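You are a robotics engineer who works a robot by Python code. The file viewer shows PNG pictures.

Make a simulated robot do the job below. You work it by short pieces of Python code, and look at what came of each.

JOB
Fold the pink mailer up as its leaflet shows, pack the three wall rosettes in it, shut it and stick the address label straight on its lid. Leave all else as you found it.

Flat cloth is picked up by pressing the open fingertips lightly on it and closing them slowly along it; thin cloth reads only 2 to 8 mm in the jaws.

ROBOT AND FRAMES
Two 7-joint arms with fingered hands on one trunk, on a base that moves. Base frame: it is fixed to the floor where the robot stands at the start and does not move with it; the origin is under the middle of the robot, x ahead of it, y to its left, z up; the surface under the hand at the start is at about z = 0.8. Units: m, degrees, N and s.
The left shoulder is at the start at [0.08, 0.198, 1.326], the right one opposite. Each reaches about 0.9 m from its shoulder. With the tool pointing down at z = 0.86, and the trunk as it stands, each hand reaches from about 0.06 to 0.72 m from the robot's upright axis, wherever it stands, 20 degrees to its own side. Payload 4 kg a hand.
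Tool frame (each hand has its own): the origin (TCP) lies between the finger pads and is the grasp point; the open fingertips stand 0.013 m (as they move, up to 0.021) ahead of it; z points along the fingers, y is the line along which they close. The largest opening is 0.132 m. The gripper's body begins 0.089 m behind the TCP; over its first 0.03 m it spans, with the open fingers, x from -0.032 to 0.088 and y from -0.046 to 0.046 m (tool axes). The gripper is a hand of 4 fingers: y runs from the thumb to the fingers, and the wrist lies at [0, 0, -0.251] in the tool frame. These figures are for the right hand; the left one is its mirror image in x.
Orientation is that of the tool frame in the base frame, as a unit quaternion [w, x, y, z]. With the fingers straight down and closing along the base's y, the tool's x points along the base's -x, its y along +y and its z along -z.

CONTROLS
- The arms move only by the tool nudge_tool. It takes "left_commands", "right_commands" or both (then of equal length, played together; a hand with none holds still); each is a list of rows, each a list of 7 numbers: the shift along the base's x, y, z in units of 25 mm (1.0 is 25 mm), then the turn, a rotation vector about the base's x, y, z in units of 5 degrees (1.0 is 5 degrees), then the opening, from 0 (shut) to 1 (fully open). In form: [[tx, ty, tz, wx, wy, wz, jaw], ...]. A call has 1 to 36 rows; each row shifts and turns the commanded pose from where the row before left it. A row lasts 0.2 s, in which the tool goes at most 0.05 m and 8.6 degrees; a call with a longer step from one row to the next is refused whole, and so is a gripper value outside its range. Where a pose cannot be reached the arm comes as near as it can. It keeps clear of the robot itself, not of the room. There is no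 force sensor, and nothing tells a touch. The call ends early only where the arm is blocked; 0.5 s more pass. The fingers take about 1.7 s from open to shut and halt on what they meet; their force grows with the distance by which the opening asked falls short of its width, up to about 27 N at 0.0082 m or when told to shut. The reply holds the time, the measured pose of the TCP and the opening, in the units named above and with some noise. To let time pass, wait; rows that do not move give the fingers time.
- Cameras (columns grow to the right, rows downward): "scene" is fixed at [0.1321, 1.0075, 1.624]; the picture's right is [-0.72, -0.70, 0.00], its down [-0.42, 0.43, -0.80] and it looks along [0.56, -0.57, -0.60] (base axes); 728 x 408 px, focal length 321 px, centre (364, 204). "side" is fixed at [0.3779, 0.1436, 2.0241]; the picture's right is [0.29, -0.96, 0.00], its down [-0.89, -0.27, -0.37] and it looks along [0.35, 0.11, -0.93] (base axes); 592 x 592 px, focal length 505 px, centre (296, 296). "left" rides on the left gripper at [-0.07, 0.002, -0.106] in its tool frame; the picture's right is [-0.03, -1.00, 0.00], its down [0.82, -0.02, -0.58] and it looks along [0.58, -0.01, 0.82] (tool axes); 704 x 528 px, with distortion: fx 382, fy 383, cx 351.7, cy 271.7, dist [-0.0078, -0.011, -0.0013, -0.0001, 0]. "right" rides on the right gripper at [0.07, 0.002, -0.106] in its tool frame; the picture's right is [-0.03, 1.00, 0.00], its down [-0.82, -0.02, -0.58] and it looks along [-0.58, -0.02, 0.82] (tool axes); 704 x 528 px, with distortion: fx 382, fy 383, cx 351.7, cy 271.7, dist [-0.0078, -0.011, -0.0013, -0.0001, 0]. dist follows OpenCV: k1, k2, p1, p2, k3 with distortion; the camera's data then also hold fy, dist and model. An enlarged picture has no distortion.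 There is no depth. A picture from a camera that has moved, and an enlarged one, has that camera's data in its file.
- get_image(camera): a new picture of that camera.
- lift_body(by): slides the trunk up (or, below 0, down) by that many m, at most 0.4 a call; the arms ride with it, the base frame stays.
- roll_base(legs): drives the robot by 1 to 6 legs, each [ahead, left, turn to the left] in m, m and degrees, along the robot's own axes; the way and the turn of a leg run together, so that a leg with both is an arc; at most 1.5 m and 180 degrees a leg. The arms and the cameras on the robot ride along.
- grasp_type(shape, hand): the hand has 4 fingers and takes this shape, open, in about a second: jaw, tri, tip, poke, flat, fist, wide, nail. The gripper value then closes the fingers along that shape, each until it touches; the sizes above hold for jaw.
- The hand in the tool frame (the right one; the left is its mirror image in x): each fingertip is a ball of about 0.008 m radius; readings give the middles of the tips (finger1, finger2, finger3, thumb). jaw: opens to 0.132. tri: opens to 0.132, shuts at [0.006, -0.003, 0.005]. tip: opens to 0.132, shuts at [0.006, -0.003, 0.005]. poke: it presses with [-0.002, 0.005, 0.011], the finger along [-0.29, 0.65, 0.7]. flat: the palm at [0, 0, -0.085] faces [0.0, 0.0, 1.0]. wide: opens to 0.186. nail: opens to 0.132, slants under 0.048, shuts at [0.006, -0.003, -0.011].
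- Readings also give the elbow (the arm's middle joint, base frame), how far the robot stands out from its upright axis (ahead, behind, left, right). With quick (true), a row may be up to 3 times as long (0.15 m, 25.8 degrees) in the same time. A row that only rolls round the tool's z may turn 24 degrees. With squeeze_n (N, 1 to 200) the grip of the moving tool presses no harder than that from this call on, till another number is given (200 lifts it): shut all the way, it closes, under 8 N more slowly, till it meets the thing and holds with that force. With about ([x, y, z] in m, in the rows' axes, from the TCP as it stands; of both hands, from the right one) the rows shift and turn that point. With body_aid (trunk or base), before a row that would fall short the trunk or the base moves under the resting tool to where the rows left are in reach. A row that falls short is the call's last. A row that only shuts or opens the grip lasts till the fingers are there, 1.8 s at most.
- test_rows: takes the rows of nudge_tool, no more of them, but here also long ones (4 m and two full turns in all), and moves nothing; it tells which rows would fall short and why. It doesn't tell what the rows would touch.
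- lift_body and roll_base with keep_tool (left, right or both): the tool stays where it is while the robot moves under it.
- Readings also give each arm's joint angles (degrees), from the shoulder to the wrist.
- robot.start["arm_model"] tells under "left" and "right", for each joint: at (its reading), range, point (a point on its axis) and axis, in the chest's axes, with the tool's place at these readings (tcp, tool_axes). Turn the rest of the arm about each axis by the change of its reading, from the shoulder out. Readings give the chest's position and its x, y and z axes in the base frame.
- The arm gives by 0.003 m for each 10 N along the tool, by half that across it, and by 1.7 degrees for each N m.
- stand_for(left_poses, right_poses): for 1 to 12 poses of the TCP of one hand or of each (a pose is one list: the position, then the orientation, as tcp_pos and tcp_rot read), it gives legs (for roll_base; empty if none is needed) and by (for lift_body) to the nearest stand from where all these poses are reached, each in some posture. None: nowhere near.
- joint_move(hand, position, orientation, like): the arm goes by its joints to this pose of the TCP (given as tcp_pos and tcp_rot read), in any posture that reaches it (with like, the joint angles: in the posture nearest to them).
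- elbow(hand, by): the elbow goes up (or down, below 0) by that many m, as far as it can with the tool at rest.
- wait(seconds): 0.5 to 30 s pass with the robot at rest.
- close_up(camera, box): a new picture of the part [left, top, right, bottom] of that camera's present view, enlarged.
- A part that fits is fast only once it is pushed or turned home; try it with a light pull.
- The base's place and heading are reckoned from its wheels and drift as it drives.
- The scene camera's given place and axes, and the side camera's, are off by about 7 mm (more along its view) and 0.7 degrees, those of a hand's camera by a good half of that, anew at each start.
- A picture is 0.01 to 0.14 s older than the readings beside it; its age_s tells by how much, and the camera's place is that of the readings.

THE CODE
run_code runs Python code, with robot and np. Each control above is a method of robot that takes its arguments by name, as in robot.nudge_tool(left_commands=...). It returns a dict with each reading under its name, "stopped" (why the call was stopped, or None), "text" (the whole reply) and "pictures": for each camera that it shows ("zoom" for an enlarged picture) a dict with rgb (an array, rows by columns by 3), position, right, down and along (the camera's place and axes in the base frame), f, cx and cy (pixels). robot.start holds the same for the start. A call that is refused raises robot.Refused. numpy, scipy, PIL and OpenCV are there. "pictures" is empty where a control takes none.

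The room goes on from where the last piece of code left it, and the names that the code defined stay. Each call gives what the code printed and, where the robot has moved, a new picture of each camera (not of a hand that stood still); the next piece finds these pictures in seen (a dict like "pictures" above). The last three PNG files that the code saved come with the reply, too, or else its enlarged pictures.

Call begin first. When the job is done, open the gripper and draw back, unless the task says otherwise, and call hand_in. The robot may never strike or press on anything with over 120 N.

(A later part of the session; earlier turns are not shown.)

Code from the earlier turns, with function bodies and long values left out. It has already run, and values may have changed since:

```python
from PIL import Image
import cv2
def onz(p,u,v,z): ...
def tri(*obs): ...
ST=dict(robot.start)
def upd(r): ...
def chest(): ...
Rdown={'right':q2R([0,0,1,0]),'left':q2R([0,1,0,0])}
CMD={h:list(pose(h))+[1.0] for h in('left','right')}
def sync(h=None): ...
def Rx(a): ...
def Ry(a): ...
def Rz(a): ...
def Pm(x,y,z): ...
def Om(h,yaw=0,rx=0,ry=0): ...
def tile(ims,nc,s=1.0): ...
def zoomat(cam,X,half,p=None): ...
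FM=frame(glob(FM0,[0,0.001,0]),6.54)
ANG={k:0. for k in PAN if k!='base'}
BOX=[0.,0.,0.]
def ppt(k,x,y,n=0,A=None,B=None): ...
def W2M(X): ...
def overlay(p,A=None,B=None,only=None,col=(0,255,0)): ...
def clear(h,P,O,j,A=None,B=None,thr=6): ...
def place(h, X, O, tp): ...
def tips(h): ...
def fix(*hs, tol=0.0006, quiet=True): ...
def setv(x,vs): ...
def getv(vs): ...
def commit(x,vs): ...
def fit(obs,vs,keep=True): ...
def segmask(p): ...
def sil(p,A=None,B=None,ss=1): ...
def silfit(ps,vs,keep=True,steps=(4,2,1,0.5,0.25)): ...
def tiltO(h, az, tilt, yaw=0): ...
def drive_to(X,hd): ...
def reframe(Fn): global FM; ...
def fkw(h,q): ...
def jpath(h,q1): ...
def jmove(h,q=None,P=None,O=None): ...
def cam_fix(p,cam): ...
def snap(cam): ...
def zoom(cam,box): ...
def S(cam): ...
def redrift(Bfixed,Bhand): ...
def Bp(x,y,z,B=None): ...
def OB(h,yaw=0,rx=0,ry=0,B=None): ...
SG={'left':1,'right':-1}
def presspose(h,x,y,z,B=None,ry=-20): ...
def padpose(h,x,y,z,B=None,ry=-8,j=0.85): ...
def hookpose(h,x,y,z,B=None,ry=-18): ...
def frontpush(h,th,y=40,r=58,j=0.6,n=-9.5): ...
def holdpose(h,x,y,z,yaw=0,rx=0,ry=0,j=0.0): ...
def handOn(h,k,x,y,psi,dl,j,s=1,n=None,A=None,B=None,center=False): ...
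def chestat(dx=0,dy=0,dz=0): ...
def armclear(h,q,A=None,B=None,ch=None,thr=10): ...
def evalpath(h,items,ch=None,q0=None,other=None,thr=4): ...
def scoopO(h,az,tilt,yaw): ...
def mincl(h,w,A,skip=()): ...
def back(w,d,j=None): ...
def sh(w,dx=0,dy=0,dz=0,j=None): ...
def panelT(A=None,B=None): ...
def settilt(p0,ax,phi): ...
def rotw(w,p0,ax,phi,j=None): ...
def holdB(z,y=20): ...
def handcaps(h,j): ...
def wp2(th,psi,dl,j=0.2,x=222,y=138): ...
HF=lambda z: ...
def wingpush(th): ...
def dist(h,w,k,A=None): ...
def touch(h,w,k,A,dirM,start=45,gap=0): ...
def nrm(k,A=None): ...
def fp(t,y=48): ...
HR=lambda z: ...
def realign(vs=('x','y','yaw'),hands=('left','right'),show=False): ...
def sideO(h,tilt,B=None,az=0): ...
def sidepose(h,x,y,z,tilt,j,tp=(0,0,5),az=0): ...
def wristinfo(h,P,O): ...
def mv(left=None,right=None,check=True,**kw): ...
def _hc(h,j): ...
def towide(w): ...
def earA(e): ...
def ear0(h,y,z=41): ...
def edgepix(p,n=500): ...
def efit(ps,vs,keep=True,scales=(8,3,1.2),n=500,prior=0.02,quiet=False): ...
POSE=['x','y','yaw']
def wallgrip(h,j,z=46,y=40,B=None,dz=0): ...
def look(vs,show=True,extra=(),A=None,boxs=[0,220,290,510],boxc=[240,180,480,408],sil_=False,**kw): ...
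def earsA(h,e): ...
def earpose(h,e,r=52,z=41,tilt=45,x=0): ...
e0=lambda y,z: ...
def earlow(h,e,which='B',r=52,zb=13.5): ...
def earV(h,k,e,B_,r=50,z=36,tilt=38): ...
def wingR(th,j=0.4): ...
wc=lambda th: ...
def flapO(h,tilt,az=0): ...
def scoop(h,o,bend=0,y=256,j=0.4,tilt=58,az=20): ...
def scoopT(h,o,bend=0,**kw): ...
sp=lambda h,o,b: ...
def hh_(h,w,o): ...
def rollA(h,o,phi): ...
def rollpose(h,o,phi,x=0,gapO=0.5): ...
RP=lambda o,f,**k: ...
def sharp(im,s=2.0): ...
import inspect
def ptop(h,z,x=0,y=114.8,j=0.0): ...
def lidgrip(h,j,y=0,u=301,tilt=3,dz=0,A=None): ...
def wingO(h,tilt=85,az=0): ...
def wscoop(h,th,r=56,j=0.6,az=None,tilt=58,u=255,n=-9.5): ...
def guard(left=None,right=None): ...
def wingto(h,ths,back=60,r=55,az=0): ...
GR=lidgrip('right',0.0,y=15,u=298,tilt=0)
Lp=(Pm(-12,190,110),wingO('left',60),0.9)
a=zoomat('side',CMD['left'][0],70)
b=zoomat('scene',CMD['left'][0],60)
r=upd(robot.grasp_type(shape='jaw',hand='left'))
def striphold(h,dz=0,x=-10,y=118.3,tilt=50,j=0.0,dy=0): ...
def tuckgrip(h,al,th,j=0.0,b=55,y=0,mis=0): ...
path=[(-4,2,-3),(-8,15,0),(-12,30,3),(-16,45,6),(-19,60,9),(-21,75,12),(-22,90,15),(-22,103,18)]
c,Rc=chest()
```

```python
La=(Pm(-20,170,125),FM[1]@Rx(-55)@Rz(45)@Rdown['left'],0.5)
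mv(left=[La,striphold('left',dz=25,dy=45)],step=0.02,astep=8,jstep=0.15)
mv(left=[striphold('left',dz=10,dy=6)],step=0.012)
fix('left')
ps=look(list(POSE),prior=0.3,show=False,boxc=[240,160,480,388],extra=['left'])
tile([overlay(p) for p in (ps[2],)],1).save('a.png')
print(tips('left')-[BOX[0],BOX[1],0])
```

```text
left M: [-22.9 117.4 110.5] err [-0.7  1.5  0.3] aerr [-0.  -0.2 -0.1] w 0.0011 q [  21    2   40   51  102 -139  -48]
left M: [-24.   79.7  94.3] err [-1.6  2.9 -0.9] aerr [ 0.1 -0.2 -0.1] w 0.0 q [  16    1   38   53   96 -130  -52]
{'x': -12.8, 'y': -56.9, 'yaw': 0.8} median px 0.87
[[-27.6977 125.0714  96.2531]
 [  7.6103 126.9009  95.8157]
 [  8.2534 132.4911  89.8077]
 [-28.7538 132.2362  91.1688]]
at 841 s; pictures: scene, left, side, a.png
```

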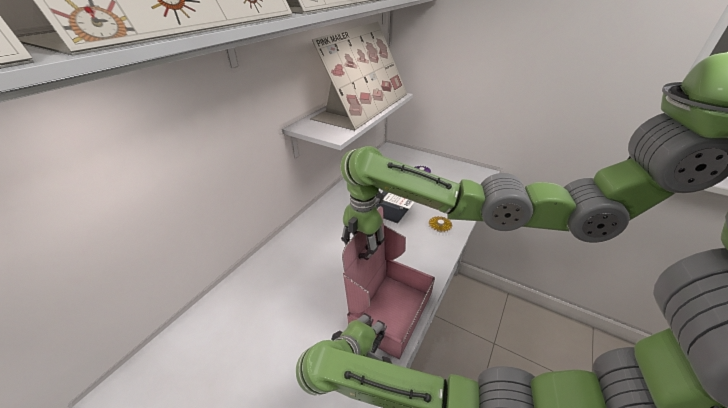

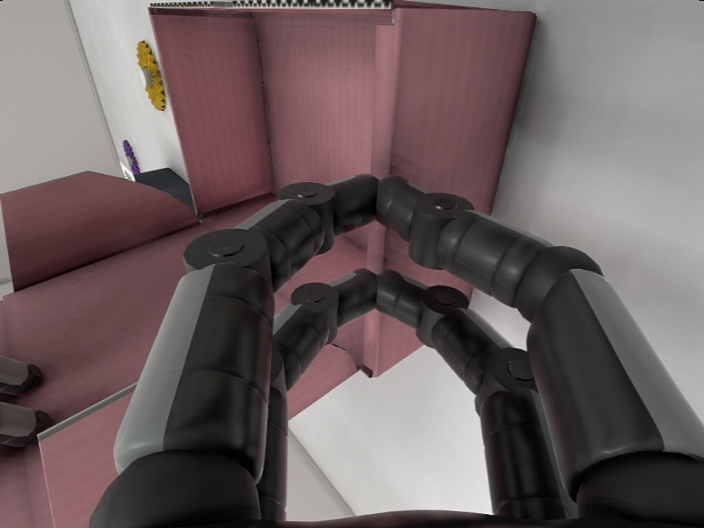

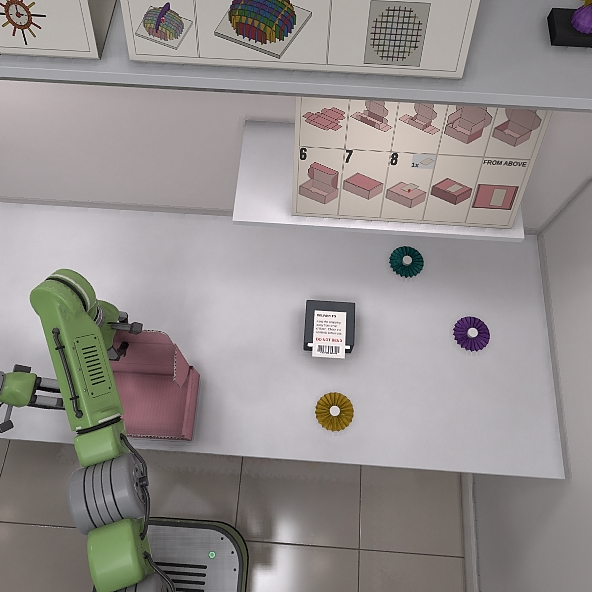

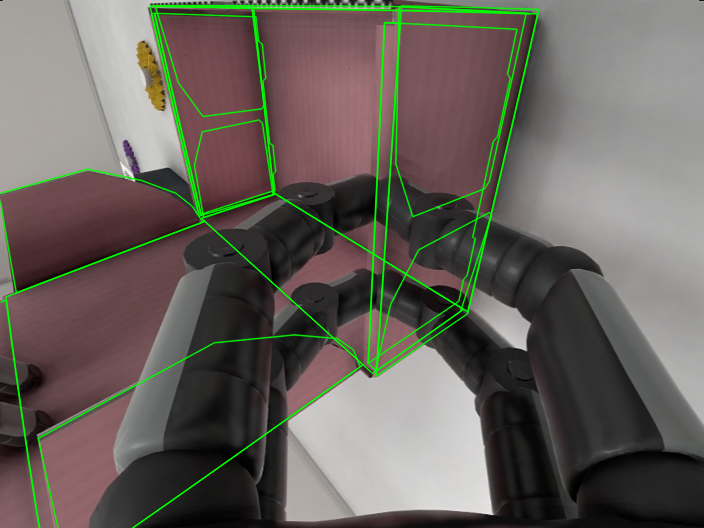

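```python
mv(left=[striphold('left',dz=8,j=0.09,y=117)],step=0.006,jstep=0.1)
fix('left'); print((tips('left')-[BOX[0],BOX[1],0]).round(1))
HL=striphold('left',dz=-7,j=0.09,y=117)
mv(left=[HL],step=0.003); upd(robot.wait(seconds=0.5)); print((tips('left')-[BOX[0],BOX[1],0]).round(1))
mv(right=[GR],step=0.003)
mv(right=[sh(GR,0,0,0,0.25)],jstep=0.08)
T0=tuckgrip('right',-4,2,j=0.25,mis=-3,y=10)[0]
mv(right=[T0],step=0.012)
fix('right')
zl=snap('left'); zr=snap('right')
tile([overlay(zl),overlay(zr)],2).save('a.png')
```

```text
left M: [-25.2  73.5  88. ] err [-0.7  0.7 -0.6] aerr [-0.  -0.1 -0.2] w 0.01 q [  16    0   37   54   95 -128  -53]
[[-28.7 114.8  97.2]
 [  7.6 116.1  97.4]
 [  6.8 132.7  75.8]
 [-30.7 133.5  75.2]]
left M: [-23.8  72.6  77.3] err [ 0.8 -0.1  3.7] aerr [-0.3 -0.2  0.5] w 0.0117 q [  16    1   35   53   94 -126  -56]
[[-27.9 113.6  86.1]
 [  8.  115.5  85.5]
 [  7.  133.6  64.3]
 [-30.5 134.4  63.6]]
right M: [ 77.9 -40.4 227.2] err [1.5 0.5 0.2] aerr [-0.4  0.1 -0.1] w 0.0108 q [ -22   32   47   29   52 -138 -104]
right M: [ 77.8 -40.1 227.6] err [1.5 0.9 0.6] aerr [ 0.1 -0.1  0.2] w 0.0331 q [ -22   33   46   29   52 -138 -105]
right M: [ 79.8 -44.7 286.3] err [0.7 0.9 1.9] aerr [ 0.2 -0.3  0.1] w 0.0331 q [ -21   35   54   24   58 -145 -102]
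at 852 s; pictures: scene, right, left, side, a.png
```

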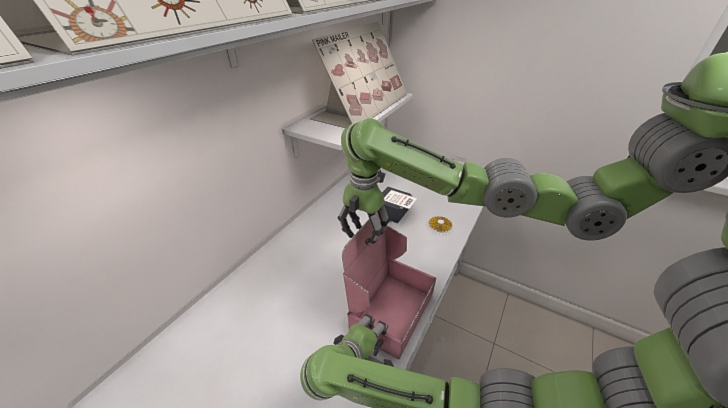

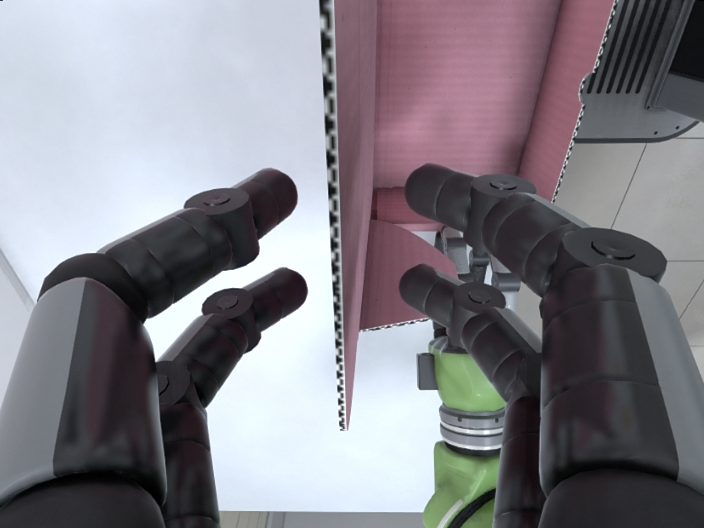

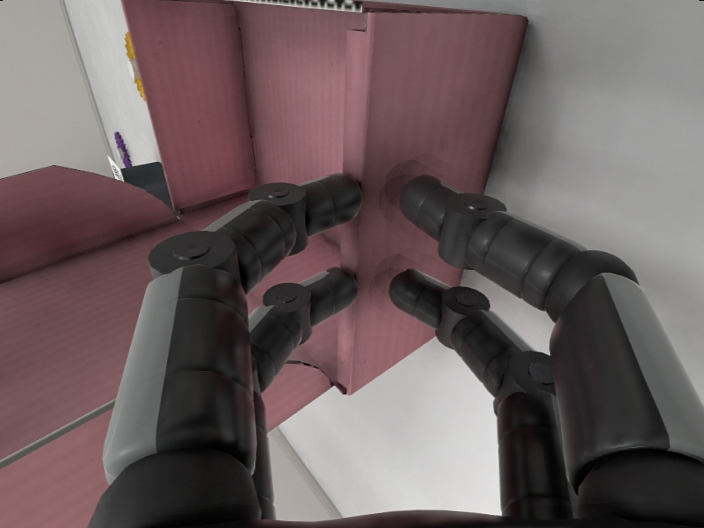

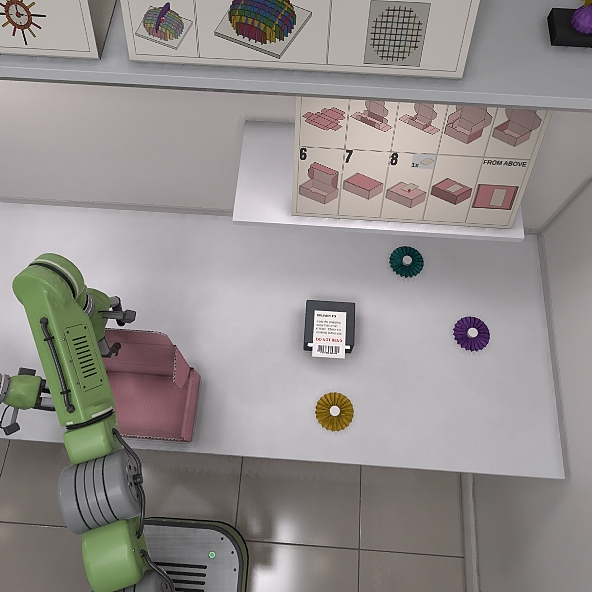

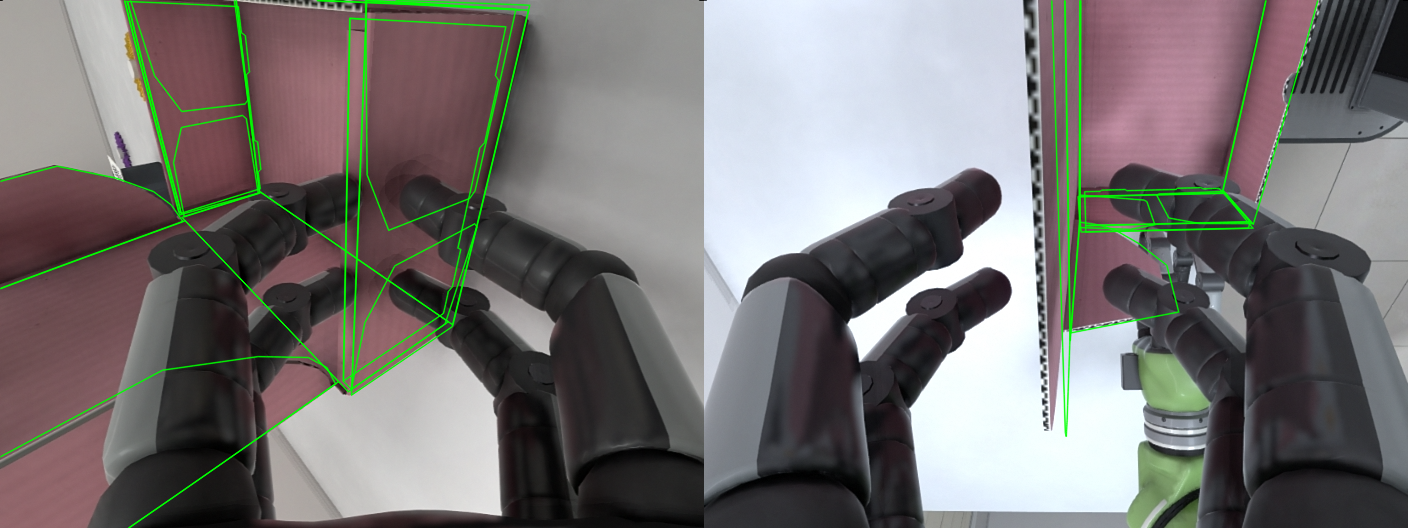

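```python
mv(right=[tuckgrip('right',-4,2,mis=-3,y=10)[0]],jstep=0.08)
pp=np.array(path,float); f=lambda t:(np.interp(t,pp[:,1],pp[:,0]),t,np.interp(t,pp[:,1],pp[:,2]))
ws=[tuckgrip('right',a,t,mis=m,y=10)[0] for a,t,m in map(f,[8,15,22,30,38,45,52,60])]
mv(right=ws,step=0.005,astep=2.5)
ANG.update(tuckgrip('right',*f(60)[:2])[1])
ps=look(list(POSE)+['lid','tuck'],prior=0.3,show=False,boxc=[240,160,480,388],extra=['left'])
tile([overlay(p) for p in ps],2).save('a.png')
```

```text
right M: [ 80.4 -45.1 281.8] err [ 1.4  0.6 -2.6] aerr [-0.2  0.3 -0. ] w 0.0147 q [ -21   35   54   23   57 -145 -102]
right M: [ 78.8 -44.5 270.2] err [0.5 1.1 7.4] aerr [ 0.4 -0.6  0.1] w 0.0162 q [ -27    3   55   68   26 -118 -119]
{'x': -13.7, 'y': -56.6, 'yaw': 0.2, 'lid': -13.4, 'tuck': 46.8} median px 0.9
at 857 s; pictures: scene, right, side, a.png
```

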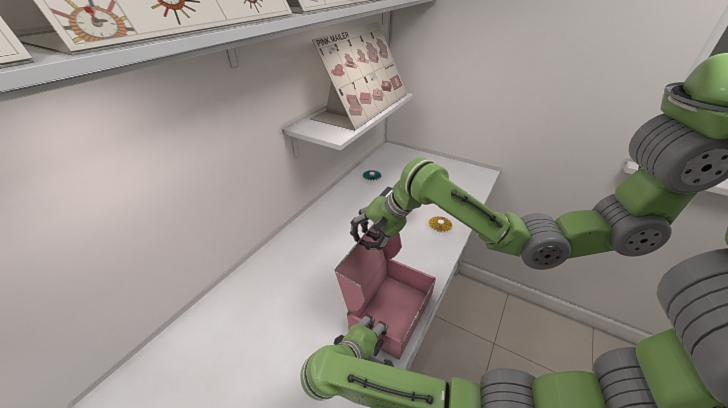

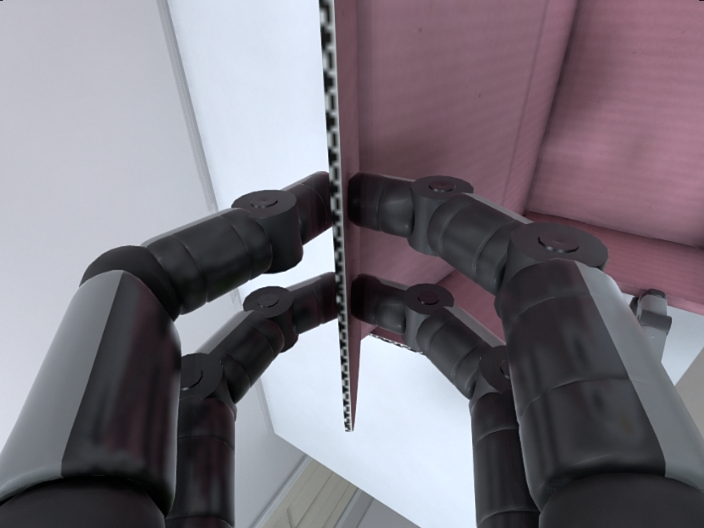

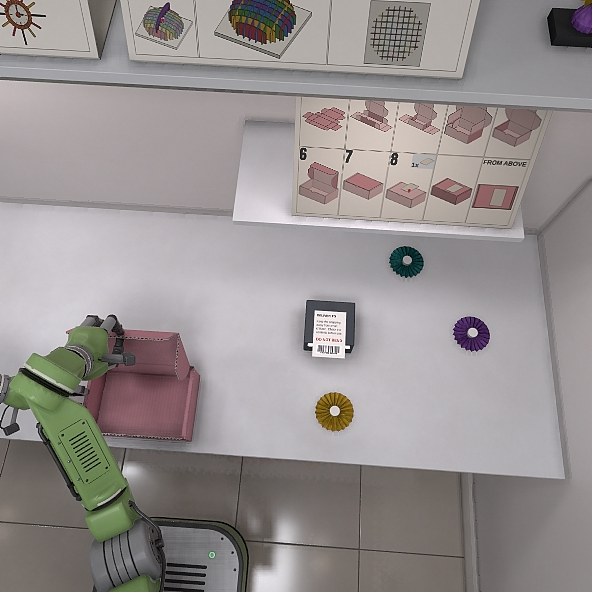

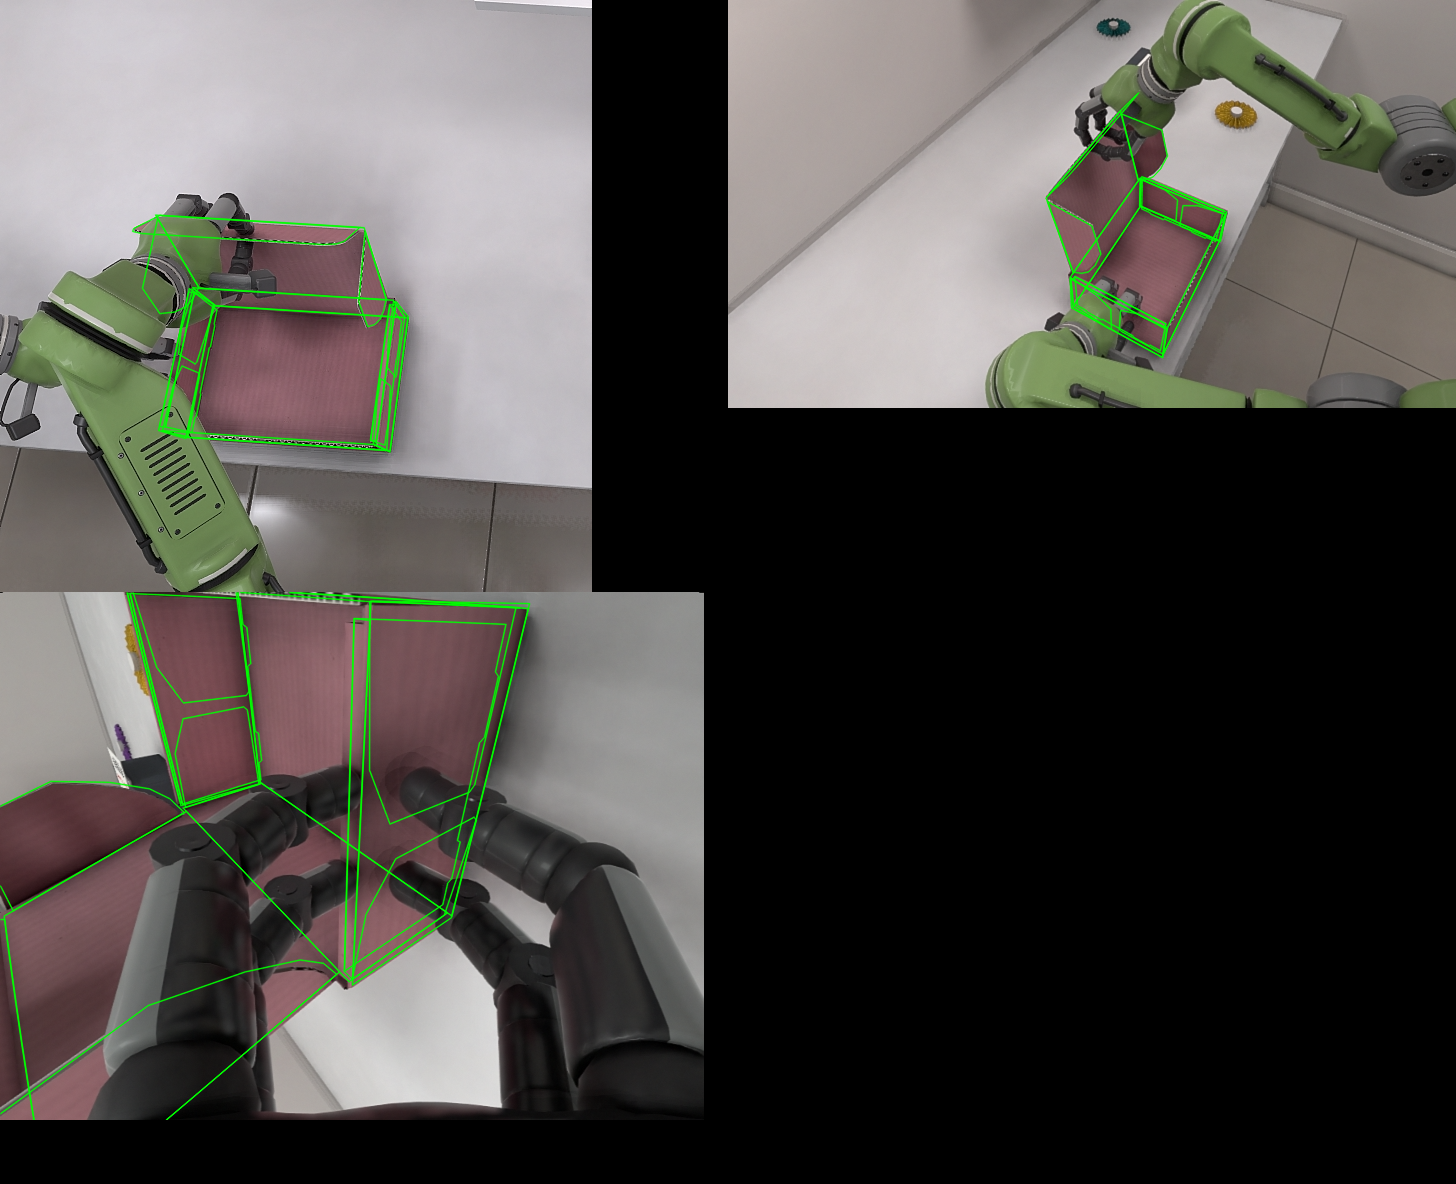

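```python
path2=[(-16,48,0),(-19,58,1),(-22,68,2),(-24,78,3),(-25,88,4),(-26,99,5)]
evalpath('right',[((a,t),*tuckgrip('right',a,t,mis=m,y=10)) for a,t,m in path2],other=HL,thr=6)
mv(right=[tuckgrip('right',a,t,mis=m,y=10)[0] for a,t,m in path2],step=0.005,astep=2.5)
ANG.update(tuckgrip('right',-24,95)[1])
ps=look(list(POSE)+['lid','tuck'],prior=0.3,show=False,boxc=[240,160,480,388],extra=['left'])
tile([overlay(p) for p in ps[:2]],2).save('a.png')
```

```text
(-16, 48) [-27, 4, 55, 66, 26, -118, -118] ok {'tuck': ('tip+-', -1.5)}  (167.6, 'prox++', 'mid-+')
(-19, 58) [-28, 0, 52, 72, 18, -110, -122] ok {'tuck': ('tip+-', -1.6)}  (161.2, 'prox++', 'prox-+')
(-22, 68) [-29, -3, 49, 77, 11, -101, -124] ok {'tuck': ('tip+-', -1.6)}  (151.5, 'prox++', 'prox-+')
(-24, 78) [-31, -7, 45, 82, 2, -90, -126] ok {'tuck': ('tip+-', -1.7)}  (140.6, 'prox++', 'prox-+')
(-25, 88) [-33, -11, 41, 86, -9, -77, -126] ok {'tuck': ('tip+-', -1.7)}  (129.1, 'prox++', 'prox-+')
(-26, 99) [-34, -13, 35, 88, -24, -63, -122] ok {'tuck': ('tip+-', -1.8)}  (117.7, 'prox++', 'prox-+')
right M: [ 77.6 -45.1 232.7] err [0.6 1.3 3.2] aerr [ 0.3 -0.3  0.1] w 0.0153 q [ -34  -14   36   88  -24  -63 -121]
{'x': -13.7, 'y': -56.9, 'yaw': 0.1, 'lid': -23.0, 'tuck': 73.8} median px 1.28
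at 861 s; pictures: scene, right, side, a.png
```

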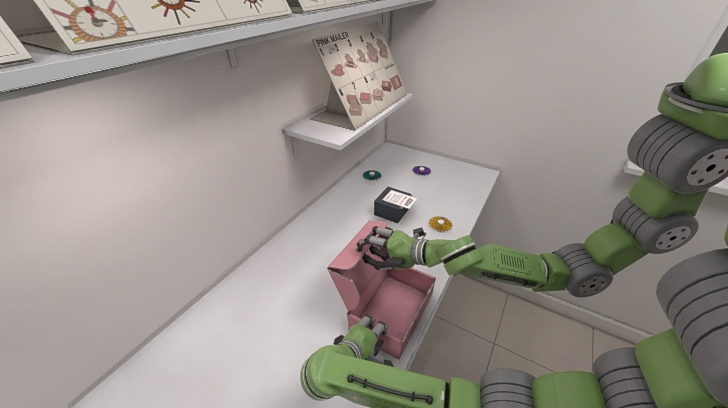

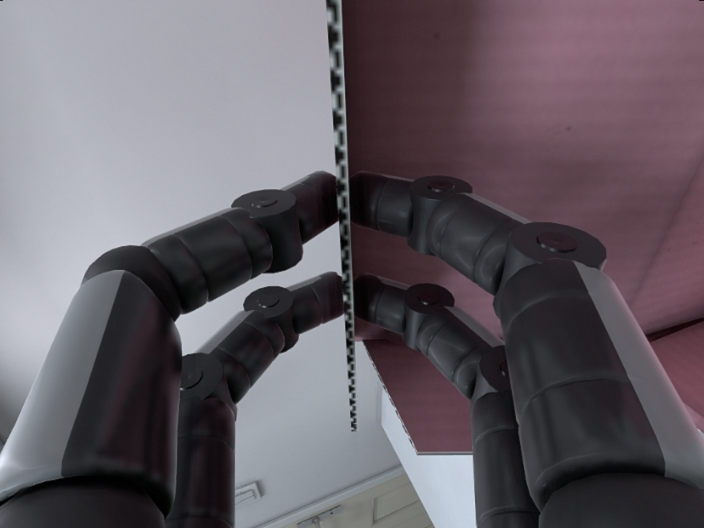

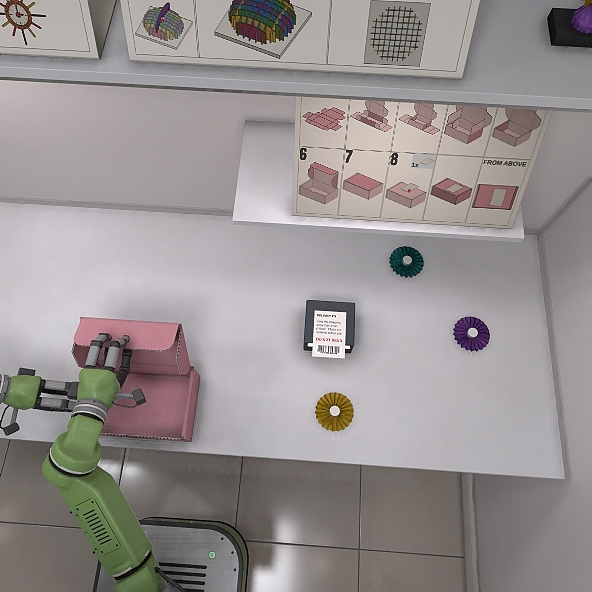

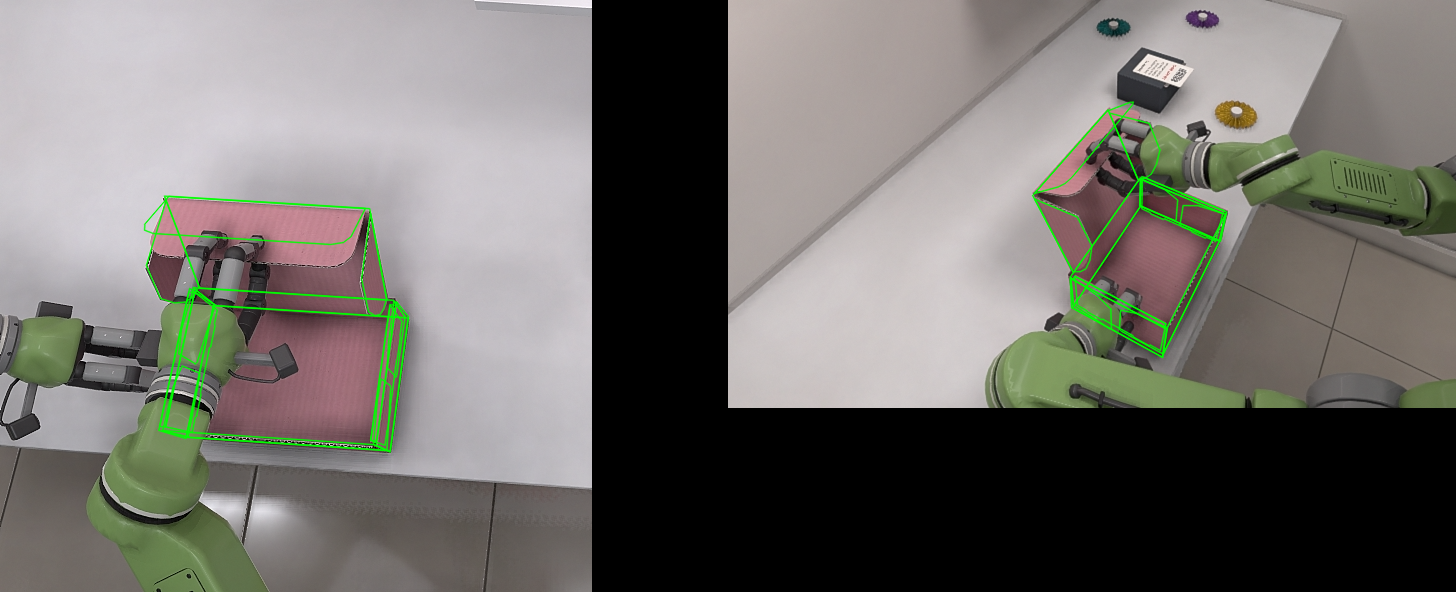

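```python
mv(right=[tuckgrip('right',a,t,mis=0,y=10)[0] for a,t in [(-24,85),(-21,75),(-17,65),(-13,56)]],step=0.006,astep=3)
wq=tuckgrip('right',-13,56,j=0.35,y=10)[0]
mv(right=[wq],jstep=0.08)
mv(right=[back(wq,45)],step=0.012)
ANG.update(tuckgrip('right',-11,56)[1])
ps=look(list(POSE)+['lid','tuck','wR'],prior=0.3,show=False,boxc=[240,160,480,388],extra=['left'])
tile([overlay(p) for p in ps[:2]],2).save('a.png')
print(W2M(CMD['right'][0]))
```

```text
right M: [ 61.2 -47.3 265.1] err [ 0.4 -0.5 -0.5] aerr [-0.1  0.1 -0.1] w 0.0142 q [ -31   -7   53   80   13 -106 -122]
right M: [ 61.2 -47.7 264. ] err [ 0.4 -0.9 -1.6] aerr [-0.3  0.  -0.1] w 0.0475 q [ -31   -7   53   80   13 -106 -122]
right M: [ 29.7 -47.6 295.6] err [-0.4 -0.8 -2.9] aerr [-0.2  0.1 -0.1] w 0.0477 q [ -33  -12   59   84   15 -114 -118]
{'x': -13.5, 'y': -57.9, 'yaw': 0.1, 'lid': -8.6, 'tuck': 56.5, 'wR': 91.3} median px 1.16
[ 30.0559 -46.8466 298.5195]
at 867 s; pictures: scene, right, side, a.png
```

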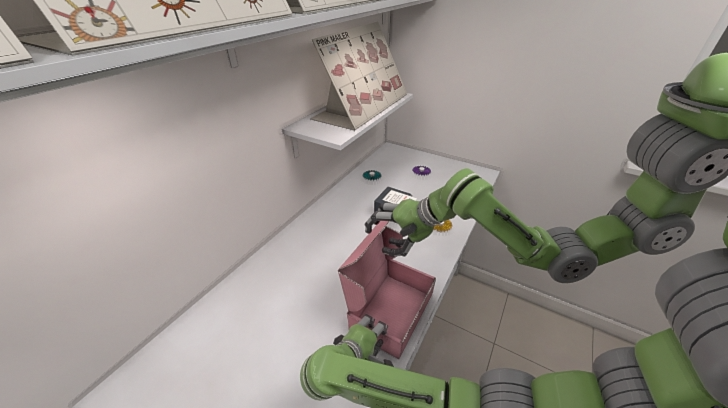

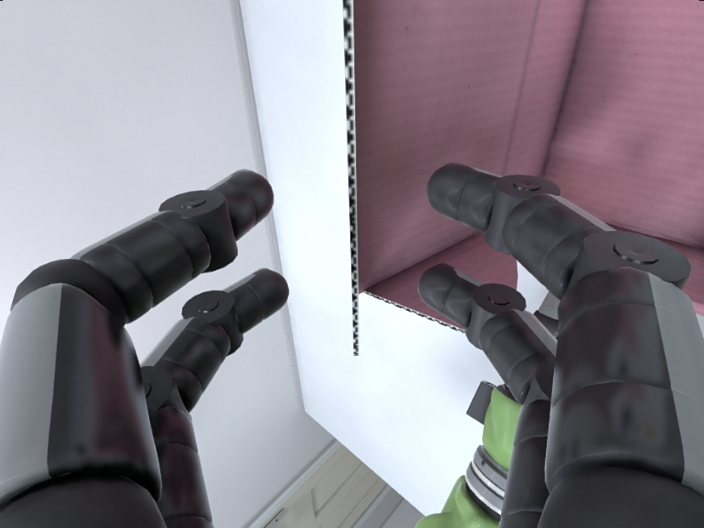

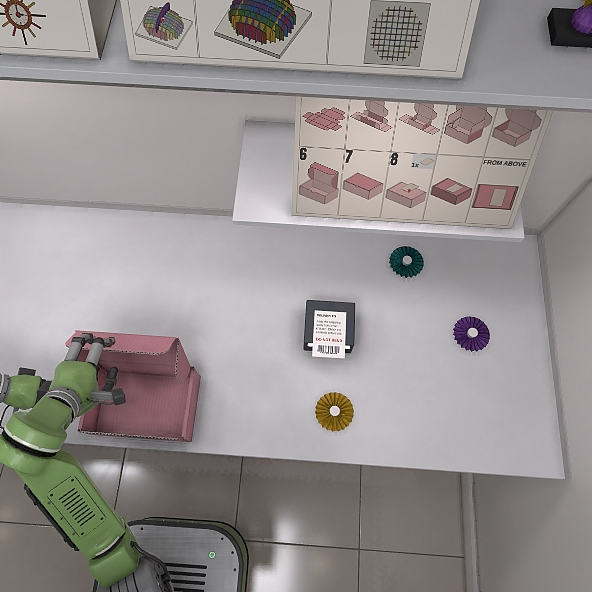

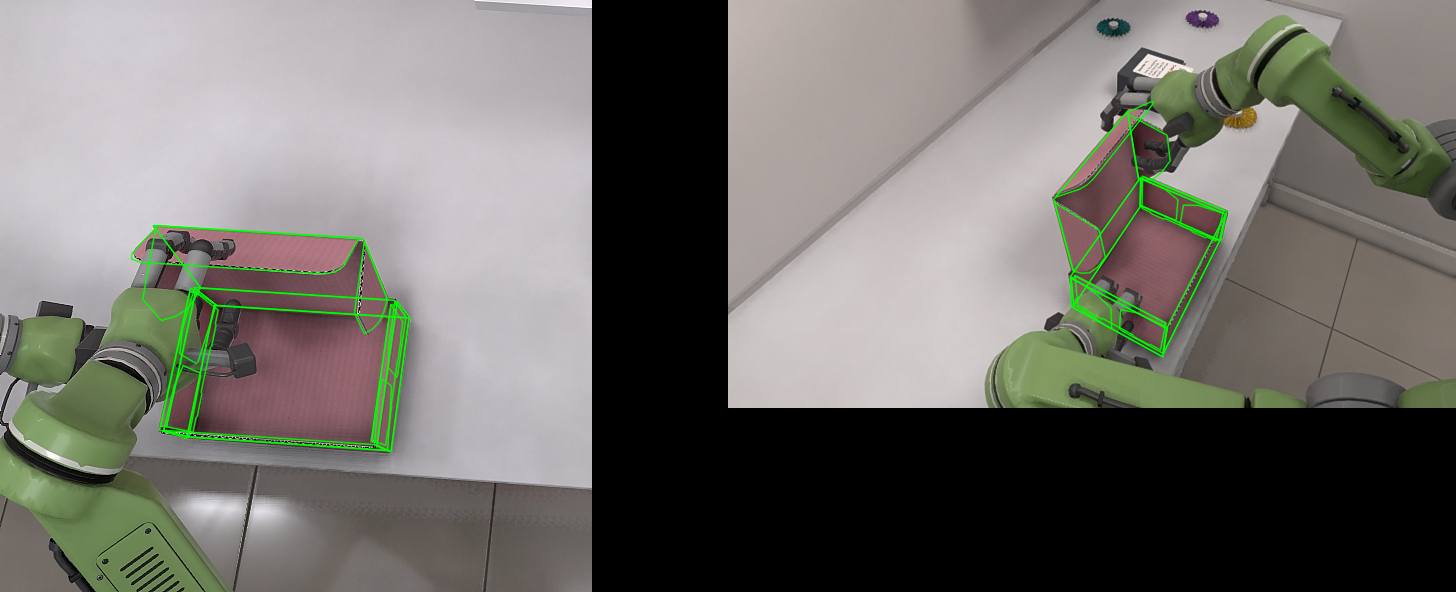

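```python
mv(left=[striphold('left',dz=15,j=0.09,y=117),striphold('left',dz=50,j=0.09,y=117,dy=70)],step=0.01)
Ra=(Pm(-10,-130,290),FM[1]@Ry(-30)@Rz(80)@Rdown['right'],0.35)
Rb=(Pm(-10,-270,230),FM[1]@Ry(-12)@Rz(40)@Rdown['right'],0.5)
evalpath('right',[('a',Ra,None),('b',Rb,None)],thr=25)
mv(right=[Ra,Rb],step=0.025,astep=8)
RS={'yellow':(334,411),'teal':(406,261),'purple':(471,333)}; RC={'yellow':(441,224),'teal':(372,175),'purple':(422,170)}
ZS={k:zoom('side',[u-35,v-35,u+35,v+35]) for k,(u,v) in RS.items()}
ZC={k:zoom('scene',[u-40,v-22,u+40,v+23]) for k,(u,v) in RC.items()}
tile([cv2.resize(np.asarray(ZS[k]['rgb']).astype(np.uint8),(480,480)) for k in RS]+[np.asarray(ZC[k]['rgb'])[:,124:604] for k in RS],3).save('a.png')
print(ZC['teal']['rgb'].shape)
```

```text
left M: [-21.2 141.  130.7] err [ 2.5 -0.9  0.1] aerr [-0.3  0.3  0.6] w 0.0104 q [  24    3   45   46  105 -143  -45]
a [-21, -21, 71, 84, 39, -134, -105] ok {'tuck': ('tip--', 24.9)}  
b [3, -19, 79, 62, 56, -142, -77] ok {}  
right M: [ -10.6 -266.5  229. ] err [-0.6  3.5 -1. ] aerr [ 0.1  0.1 -0.3] w 0.0643 q [   3  -21   80   61   54 -138  -79]
(408, 728, 3)
at 872 s; pictures: scene, right, left, side, a.png
```

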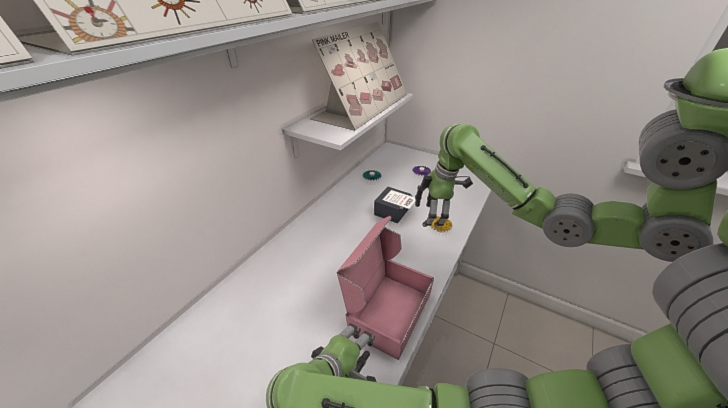

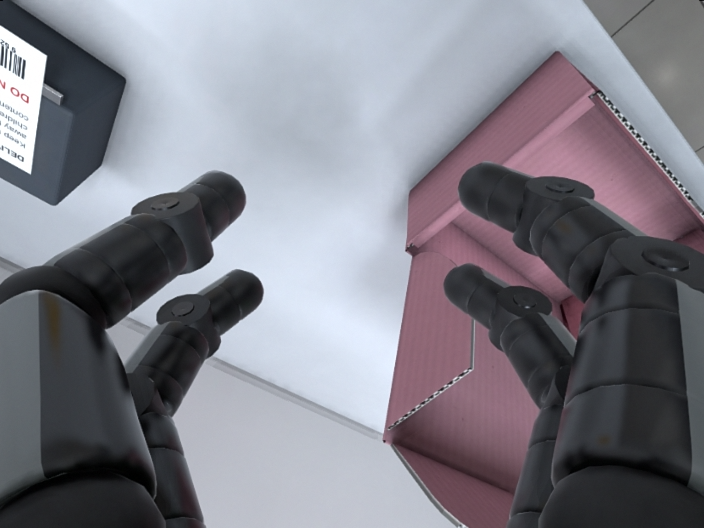

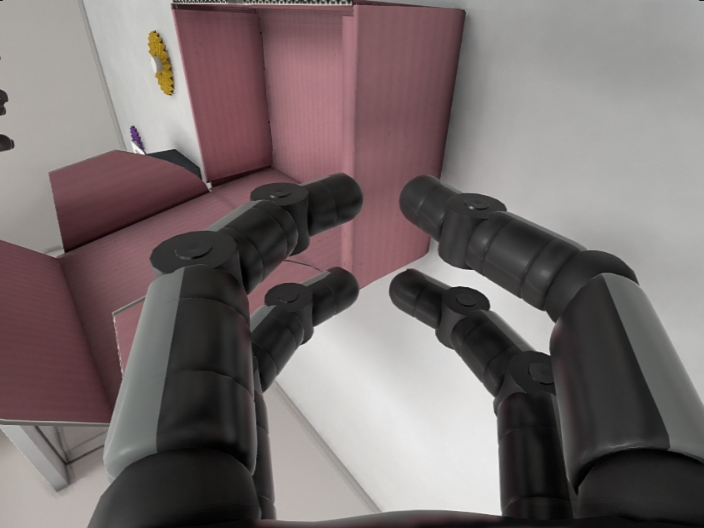

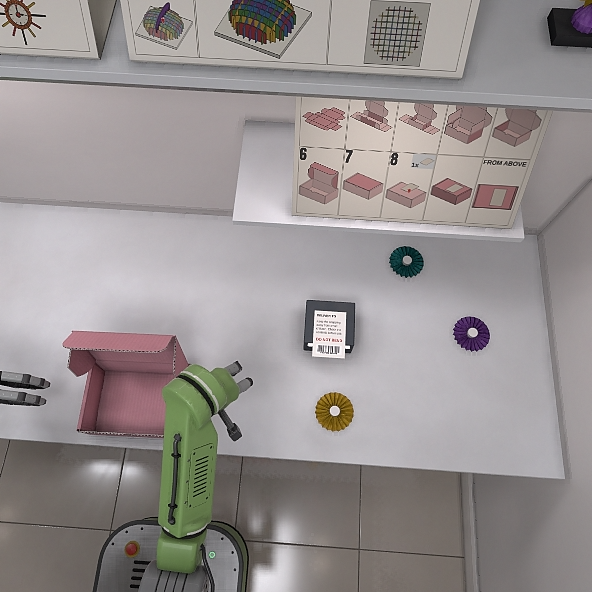

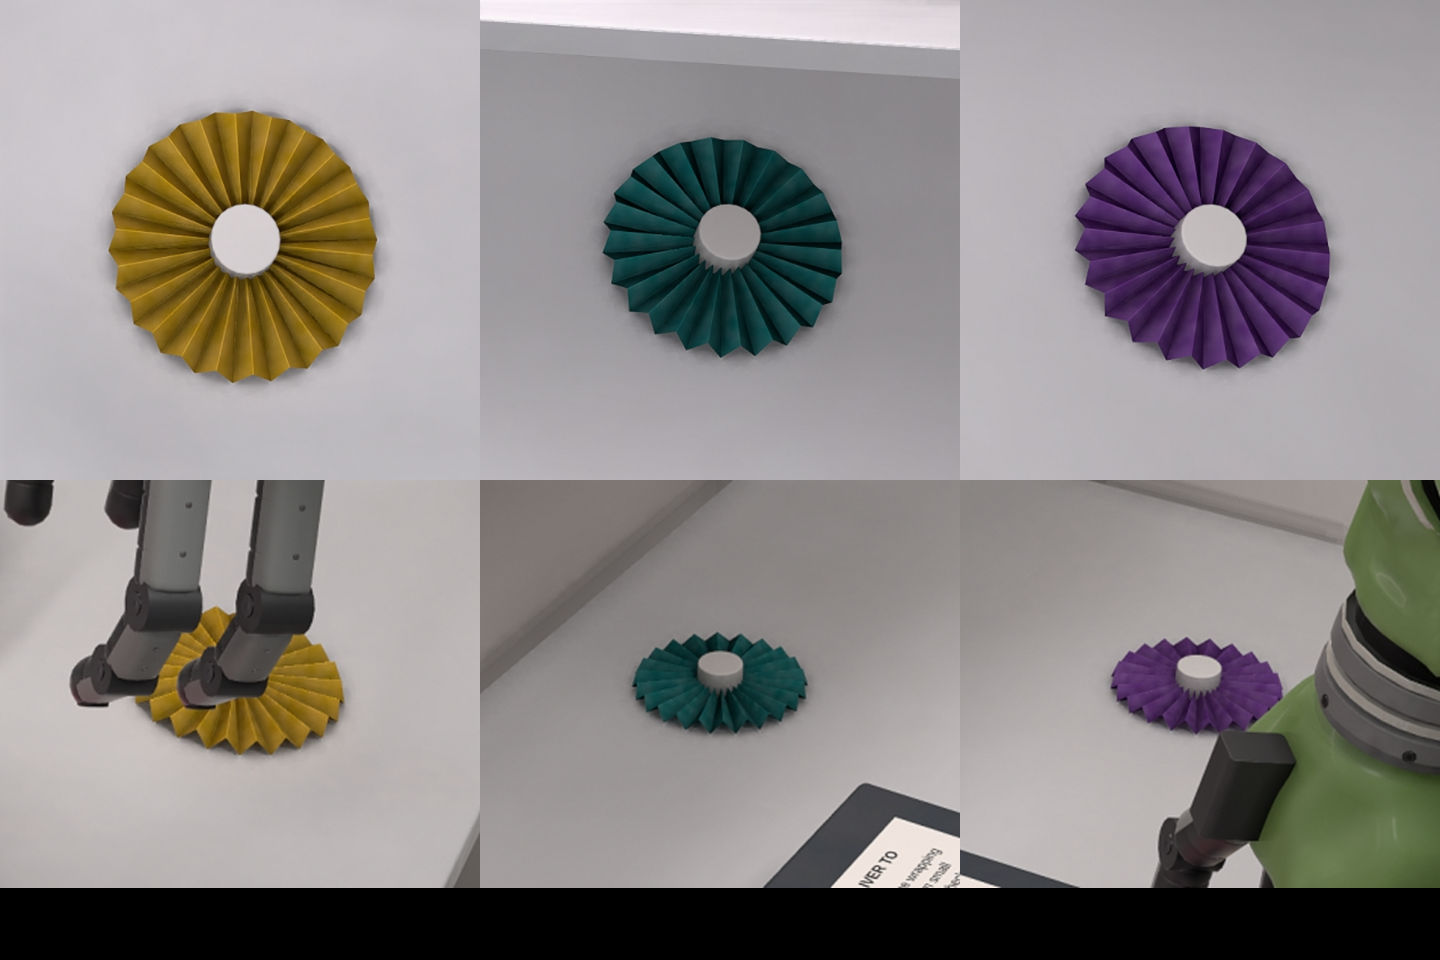

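```python
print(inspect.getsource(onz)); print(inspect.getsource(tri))
s=592/480
hub={'yellow':((245.5,239),None),'teal':((730-480,232),(720-480+124,662-480)),'purple':((1213.5-960,235),(1199-960+124,667-480))}
for k in ['teal','purple']:
    try:
        X=tri([ZS[k],ZC[k]],[np.array(hub[k][0])*s,hub[k][1]])
    except Exception as e:
        print(e); X=tri(ZS[k],np.array(hub[k][0])*s,ZC[k],hub[k][1])
    print(k,X)
```

```text
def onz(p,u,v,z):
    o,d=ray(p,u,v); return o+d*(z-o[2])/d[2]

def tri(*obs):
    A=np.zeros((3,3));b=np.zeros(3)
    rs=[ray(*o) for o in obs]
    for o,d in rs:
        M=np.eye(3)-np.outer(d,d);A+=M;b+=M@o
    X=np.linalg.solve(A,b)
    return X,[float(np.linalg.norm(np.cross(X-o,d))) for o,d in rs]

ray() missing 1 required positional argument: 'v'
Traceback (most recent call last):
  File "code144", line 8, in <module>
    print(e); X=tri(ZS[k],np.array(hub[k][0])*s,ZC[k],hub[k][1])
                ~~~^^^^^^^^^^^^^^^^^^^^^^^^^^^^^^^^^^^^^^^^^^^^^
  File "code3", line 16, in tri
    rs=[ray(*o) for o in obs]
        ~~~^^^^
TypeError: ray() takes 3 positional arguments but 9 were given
at 872 s; pictures: none, as the robot has not moved
```

```python
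for k in ['teal','purple']:
    X,e=tri((ZS[k],*(np.array(hub[k][0])*s)),(ZC[k],*hub[k][1])); print(k,W2M(X).round(1),np.round(e,4))
def circ(p,z,kind):
    im=np.asarray(p['rgb']).astype(np.uint8); hsv=cv2.cvtColor(im,cv2.COLOR_RGB2HSV)
    m=(hsv[...,1]>70).astype(np.uint8)
    m=cv2.morphologyEx(m,cv2.MORPH_OPEN,np.ones((3,3)))
    cs,_=cv2.findContours(m,cv2.RETR_EXTERNAL,cv2.CHAIN_APPROX_NONE); c=max(cs,key=cv2.contourArea); c=cv2.convexHull(c)[:,0]
    X=np.array([W2M(onz(p,u,v,0.8+z/1000)) for u,v in c])[:,:2]
    (cx,cy),r=cv2.minEnclosingCircle(X.astype(np.float32)); return round(cx,1),round(cy,1),round(2*r,1)
for k in RS:
    u,v=np.array(hub[k][0])*s
    print(k,circ(ZS[k],5,k),W2M(onz(ZS[k],u,v,0.818)).round(1), 'hub dia',np.linalg.norm(onz(ZS[k],u+34*s,v,0.818)-onz(ZS[k],u-34*s,v,0.818)))
# side view of teal
a=zoom('scene',[357,166,387,184]); Image.fromarray(np.asarray(a['rgb']).astype(np.uint8)).resize((1456,816)).save('a.png'); ZA=a
```

```text
teal [ 403.3 -683.1   17.4] [0.0001 0.0001]
purple [ 213.1 -843.1   17.3] [0.0003 0.0003]
yellow (-2.5, -506.3, 93.2) [  -2.6 -506.4   18. ] hub dia 0.023319579266946805
teal (403.5, -682.7, 94.5) [ 402.9 -683.    18. ] hub dia 0.026160317699260797
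purple (213.2, -843.2, 94.3) [ 213.2 -842.8   18. ] hub dia 0.024719209282178023
at 872 s; pictures: a.png
```

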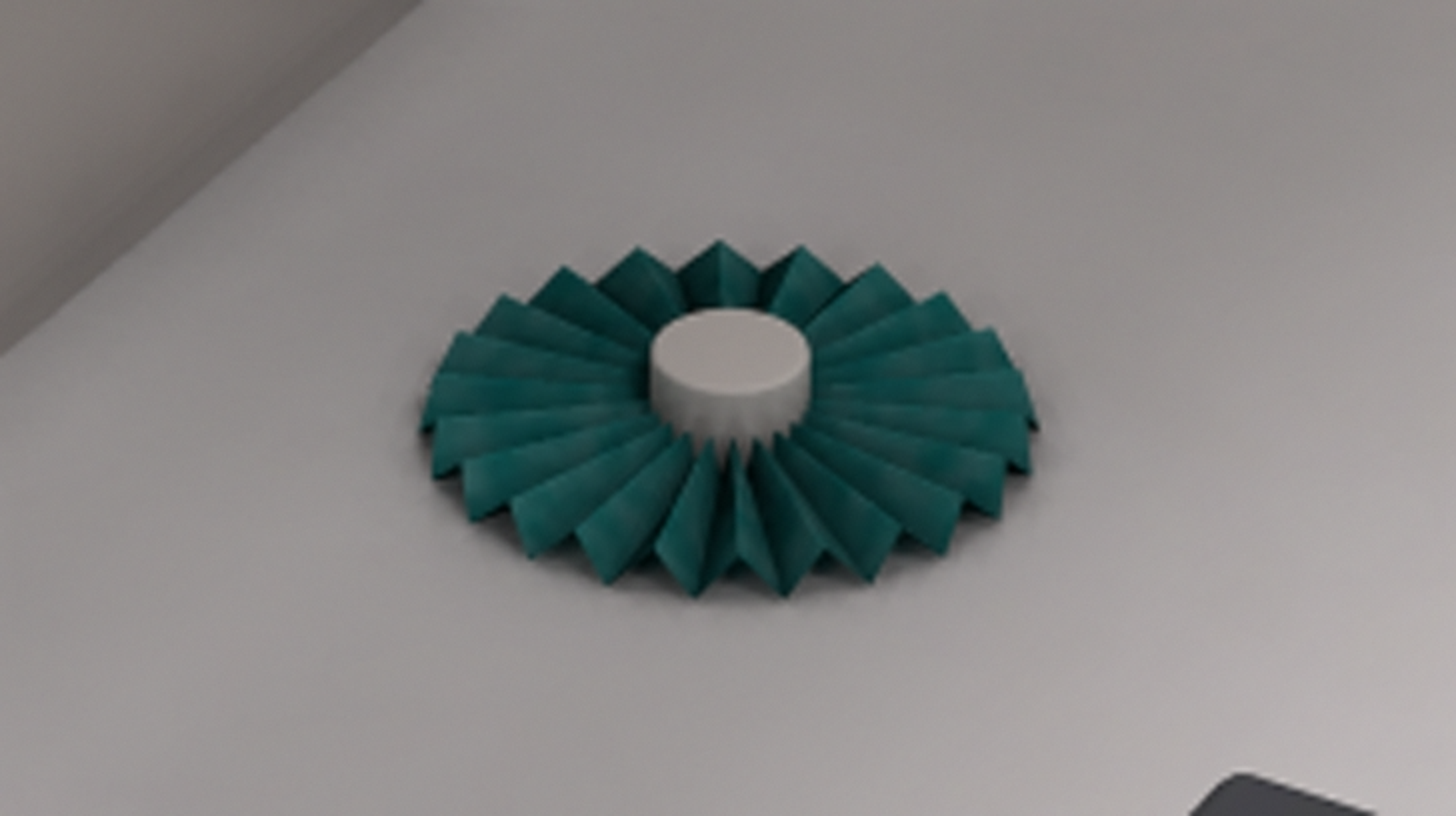

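```python
ROS={'yellow':np.array([-2.5,-506.4]),'teal':np.array([403.4,-683.0]),'purple':np.array([213.2,-843.0])}
c,Rc=chest(); shL=W2M(c+Rc@np.array([0.077,0.197,0])); print(shL)
wL=sh(tuple(CMD['left']),0,0,130,0.3)
LW=[wL]+[rotw(wL,shL,[0,0,1],a) for a in (18,36,55)]
evalpath('left',[(i,w,None) for i,w in enumerate(LW)],thr=25); print(W2M(LW[-1][0]))
mv(left=LW,step=0.03,astep=8)
upd(robot.lift_body(by=-0.1)); upd(robot.wait(seconds=1)); sync()
Ra=(Pm(*ROS['yellow'],110),Om('right',0),0.5)
evalpath('right',[('a',Ra,None)])
mv(right=[Ra],step=0.025,astep=8)
r=upd(robot.grasp_type(shape='tip',hand='right')); CMD['right'][2]=1.0
print(r['right_grip_width'],r['right_fingertips'])
for j in (0.35,0.17):
    mv(right=[sh(Ra,0,0,0,j)],jstep=0.2); upd(robot.wait(seconds=0.5)); print(j,ST['right_grip_width'],ST['right_fingertips'])
a=zoomat('scene',CMD['right'][0],30); Image.fromarray(np.asarray(a['rgb']).astype(np.uint8)).save('a.png')
```

```text
[-450.0807  144.9836  565.2638]
0 [24, -3, 74, 34, 126, -163, -20] ok {}  
1 [42, -3, 76, 31, 124, -161, -23] ok {}  
2 [60, -3, 75, 31, 124, -161, -23] ok {}  
3 [79, -3, 75, 32, 123, -161, -23] ok {}  
[-202.9891  492.4917  260.6353]
left M: [-200.9  491.5  260.3] err [ 2.1 -1.  -0.3] aerr [-0.3 -0.1  0.4] w 0.0386 q [  79   -5   79   27  116 -154  -32]
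a [30, 14, 58, 35, 52, -137, -68] ok {}  
right M: [  -2.8 -506.7  111.1] err [-0.3 -0.3  1.1] aerr [-0.2  0.  -0. ] w 0.0644 q [  30   14   59   34   52 -137  -68]
0.1266 [[0.0173, 0.0729, 0.0056], [-0.0182, 0.0731, 0.0058], [-0.0179, -0.074, 0.0046], [0.0178, -0.0731, 0.0061]]
right M: [  -2.5 -506.7  111. ] err [ 0.  -0.3  1. ] aerr [-0.2  0.   0.1] w 0.0445 q [  30   14   60   34   51 -137  -69]
0.35 0.0473 [[0.0182, 0.0309, 0.0059], [-0.0181, 0.0306, 0.0051], [-0.0181, -0.031, 0.0055], [0.0183, -0.0312, 0.0051]]
right M: [  -2.5 -506.7  111. ] err [ 0.  -0.3  1. ] aerr [-0.2  0.   0.1] w 0.0198 q [  30   14   60   34   51 -137  -69]
0.17 0.0214 [[0.0182, 0.0185, 0.0043], [-0.0182, 0.0189, 0.0045], [-0.0183, -0.0193, 0.0055], [0.0178, -0.019, 0.0061]]
at 889 s; pictures: scene, right, left, side, a.png
```

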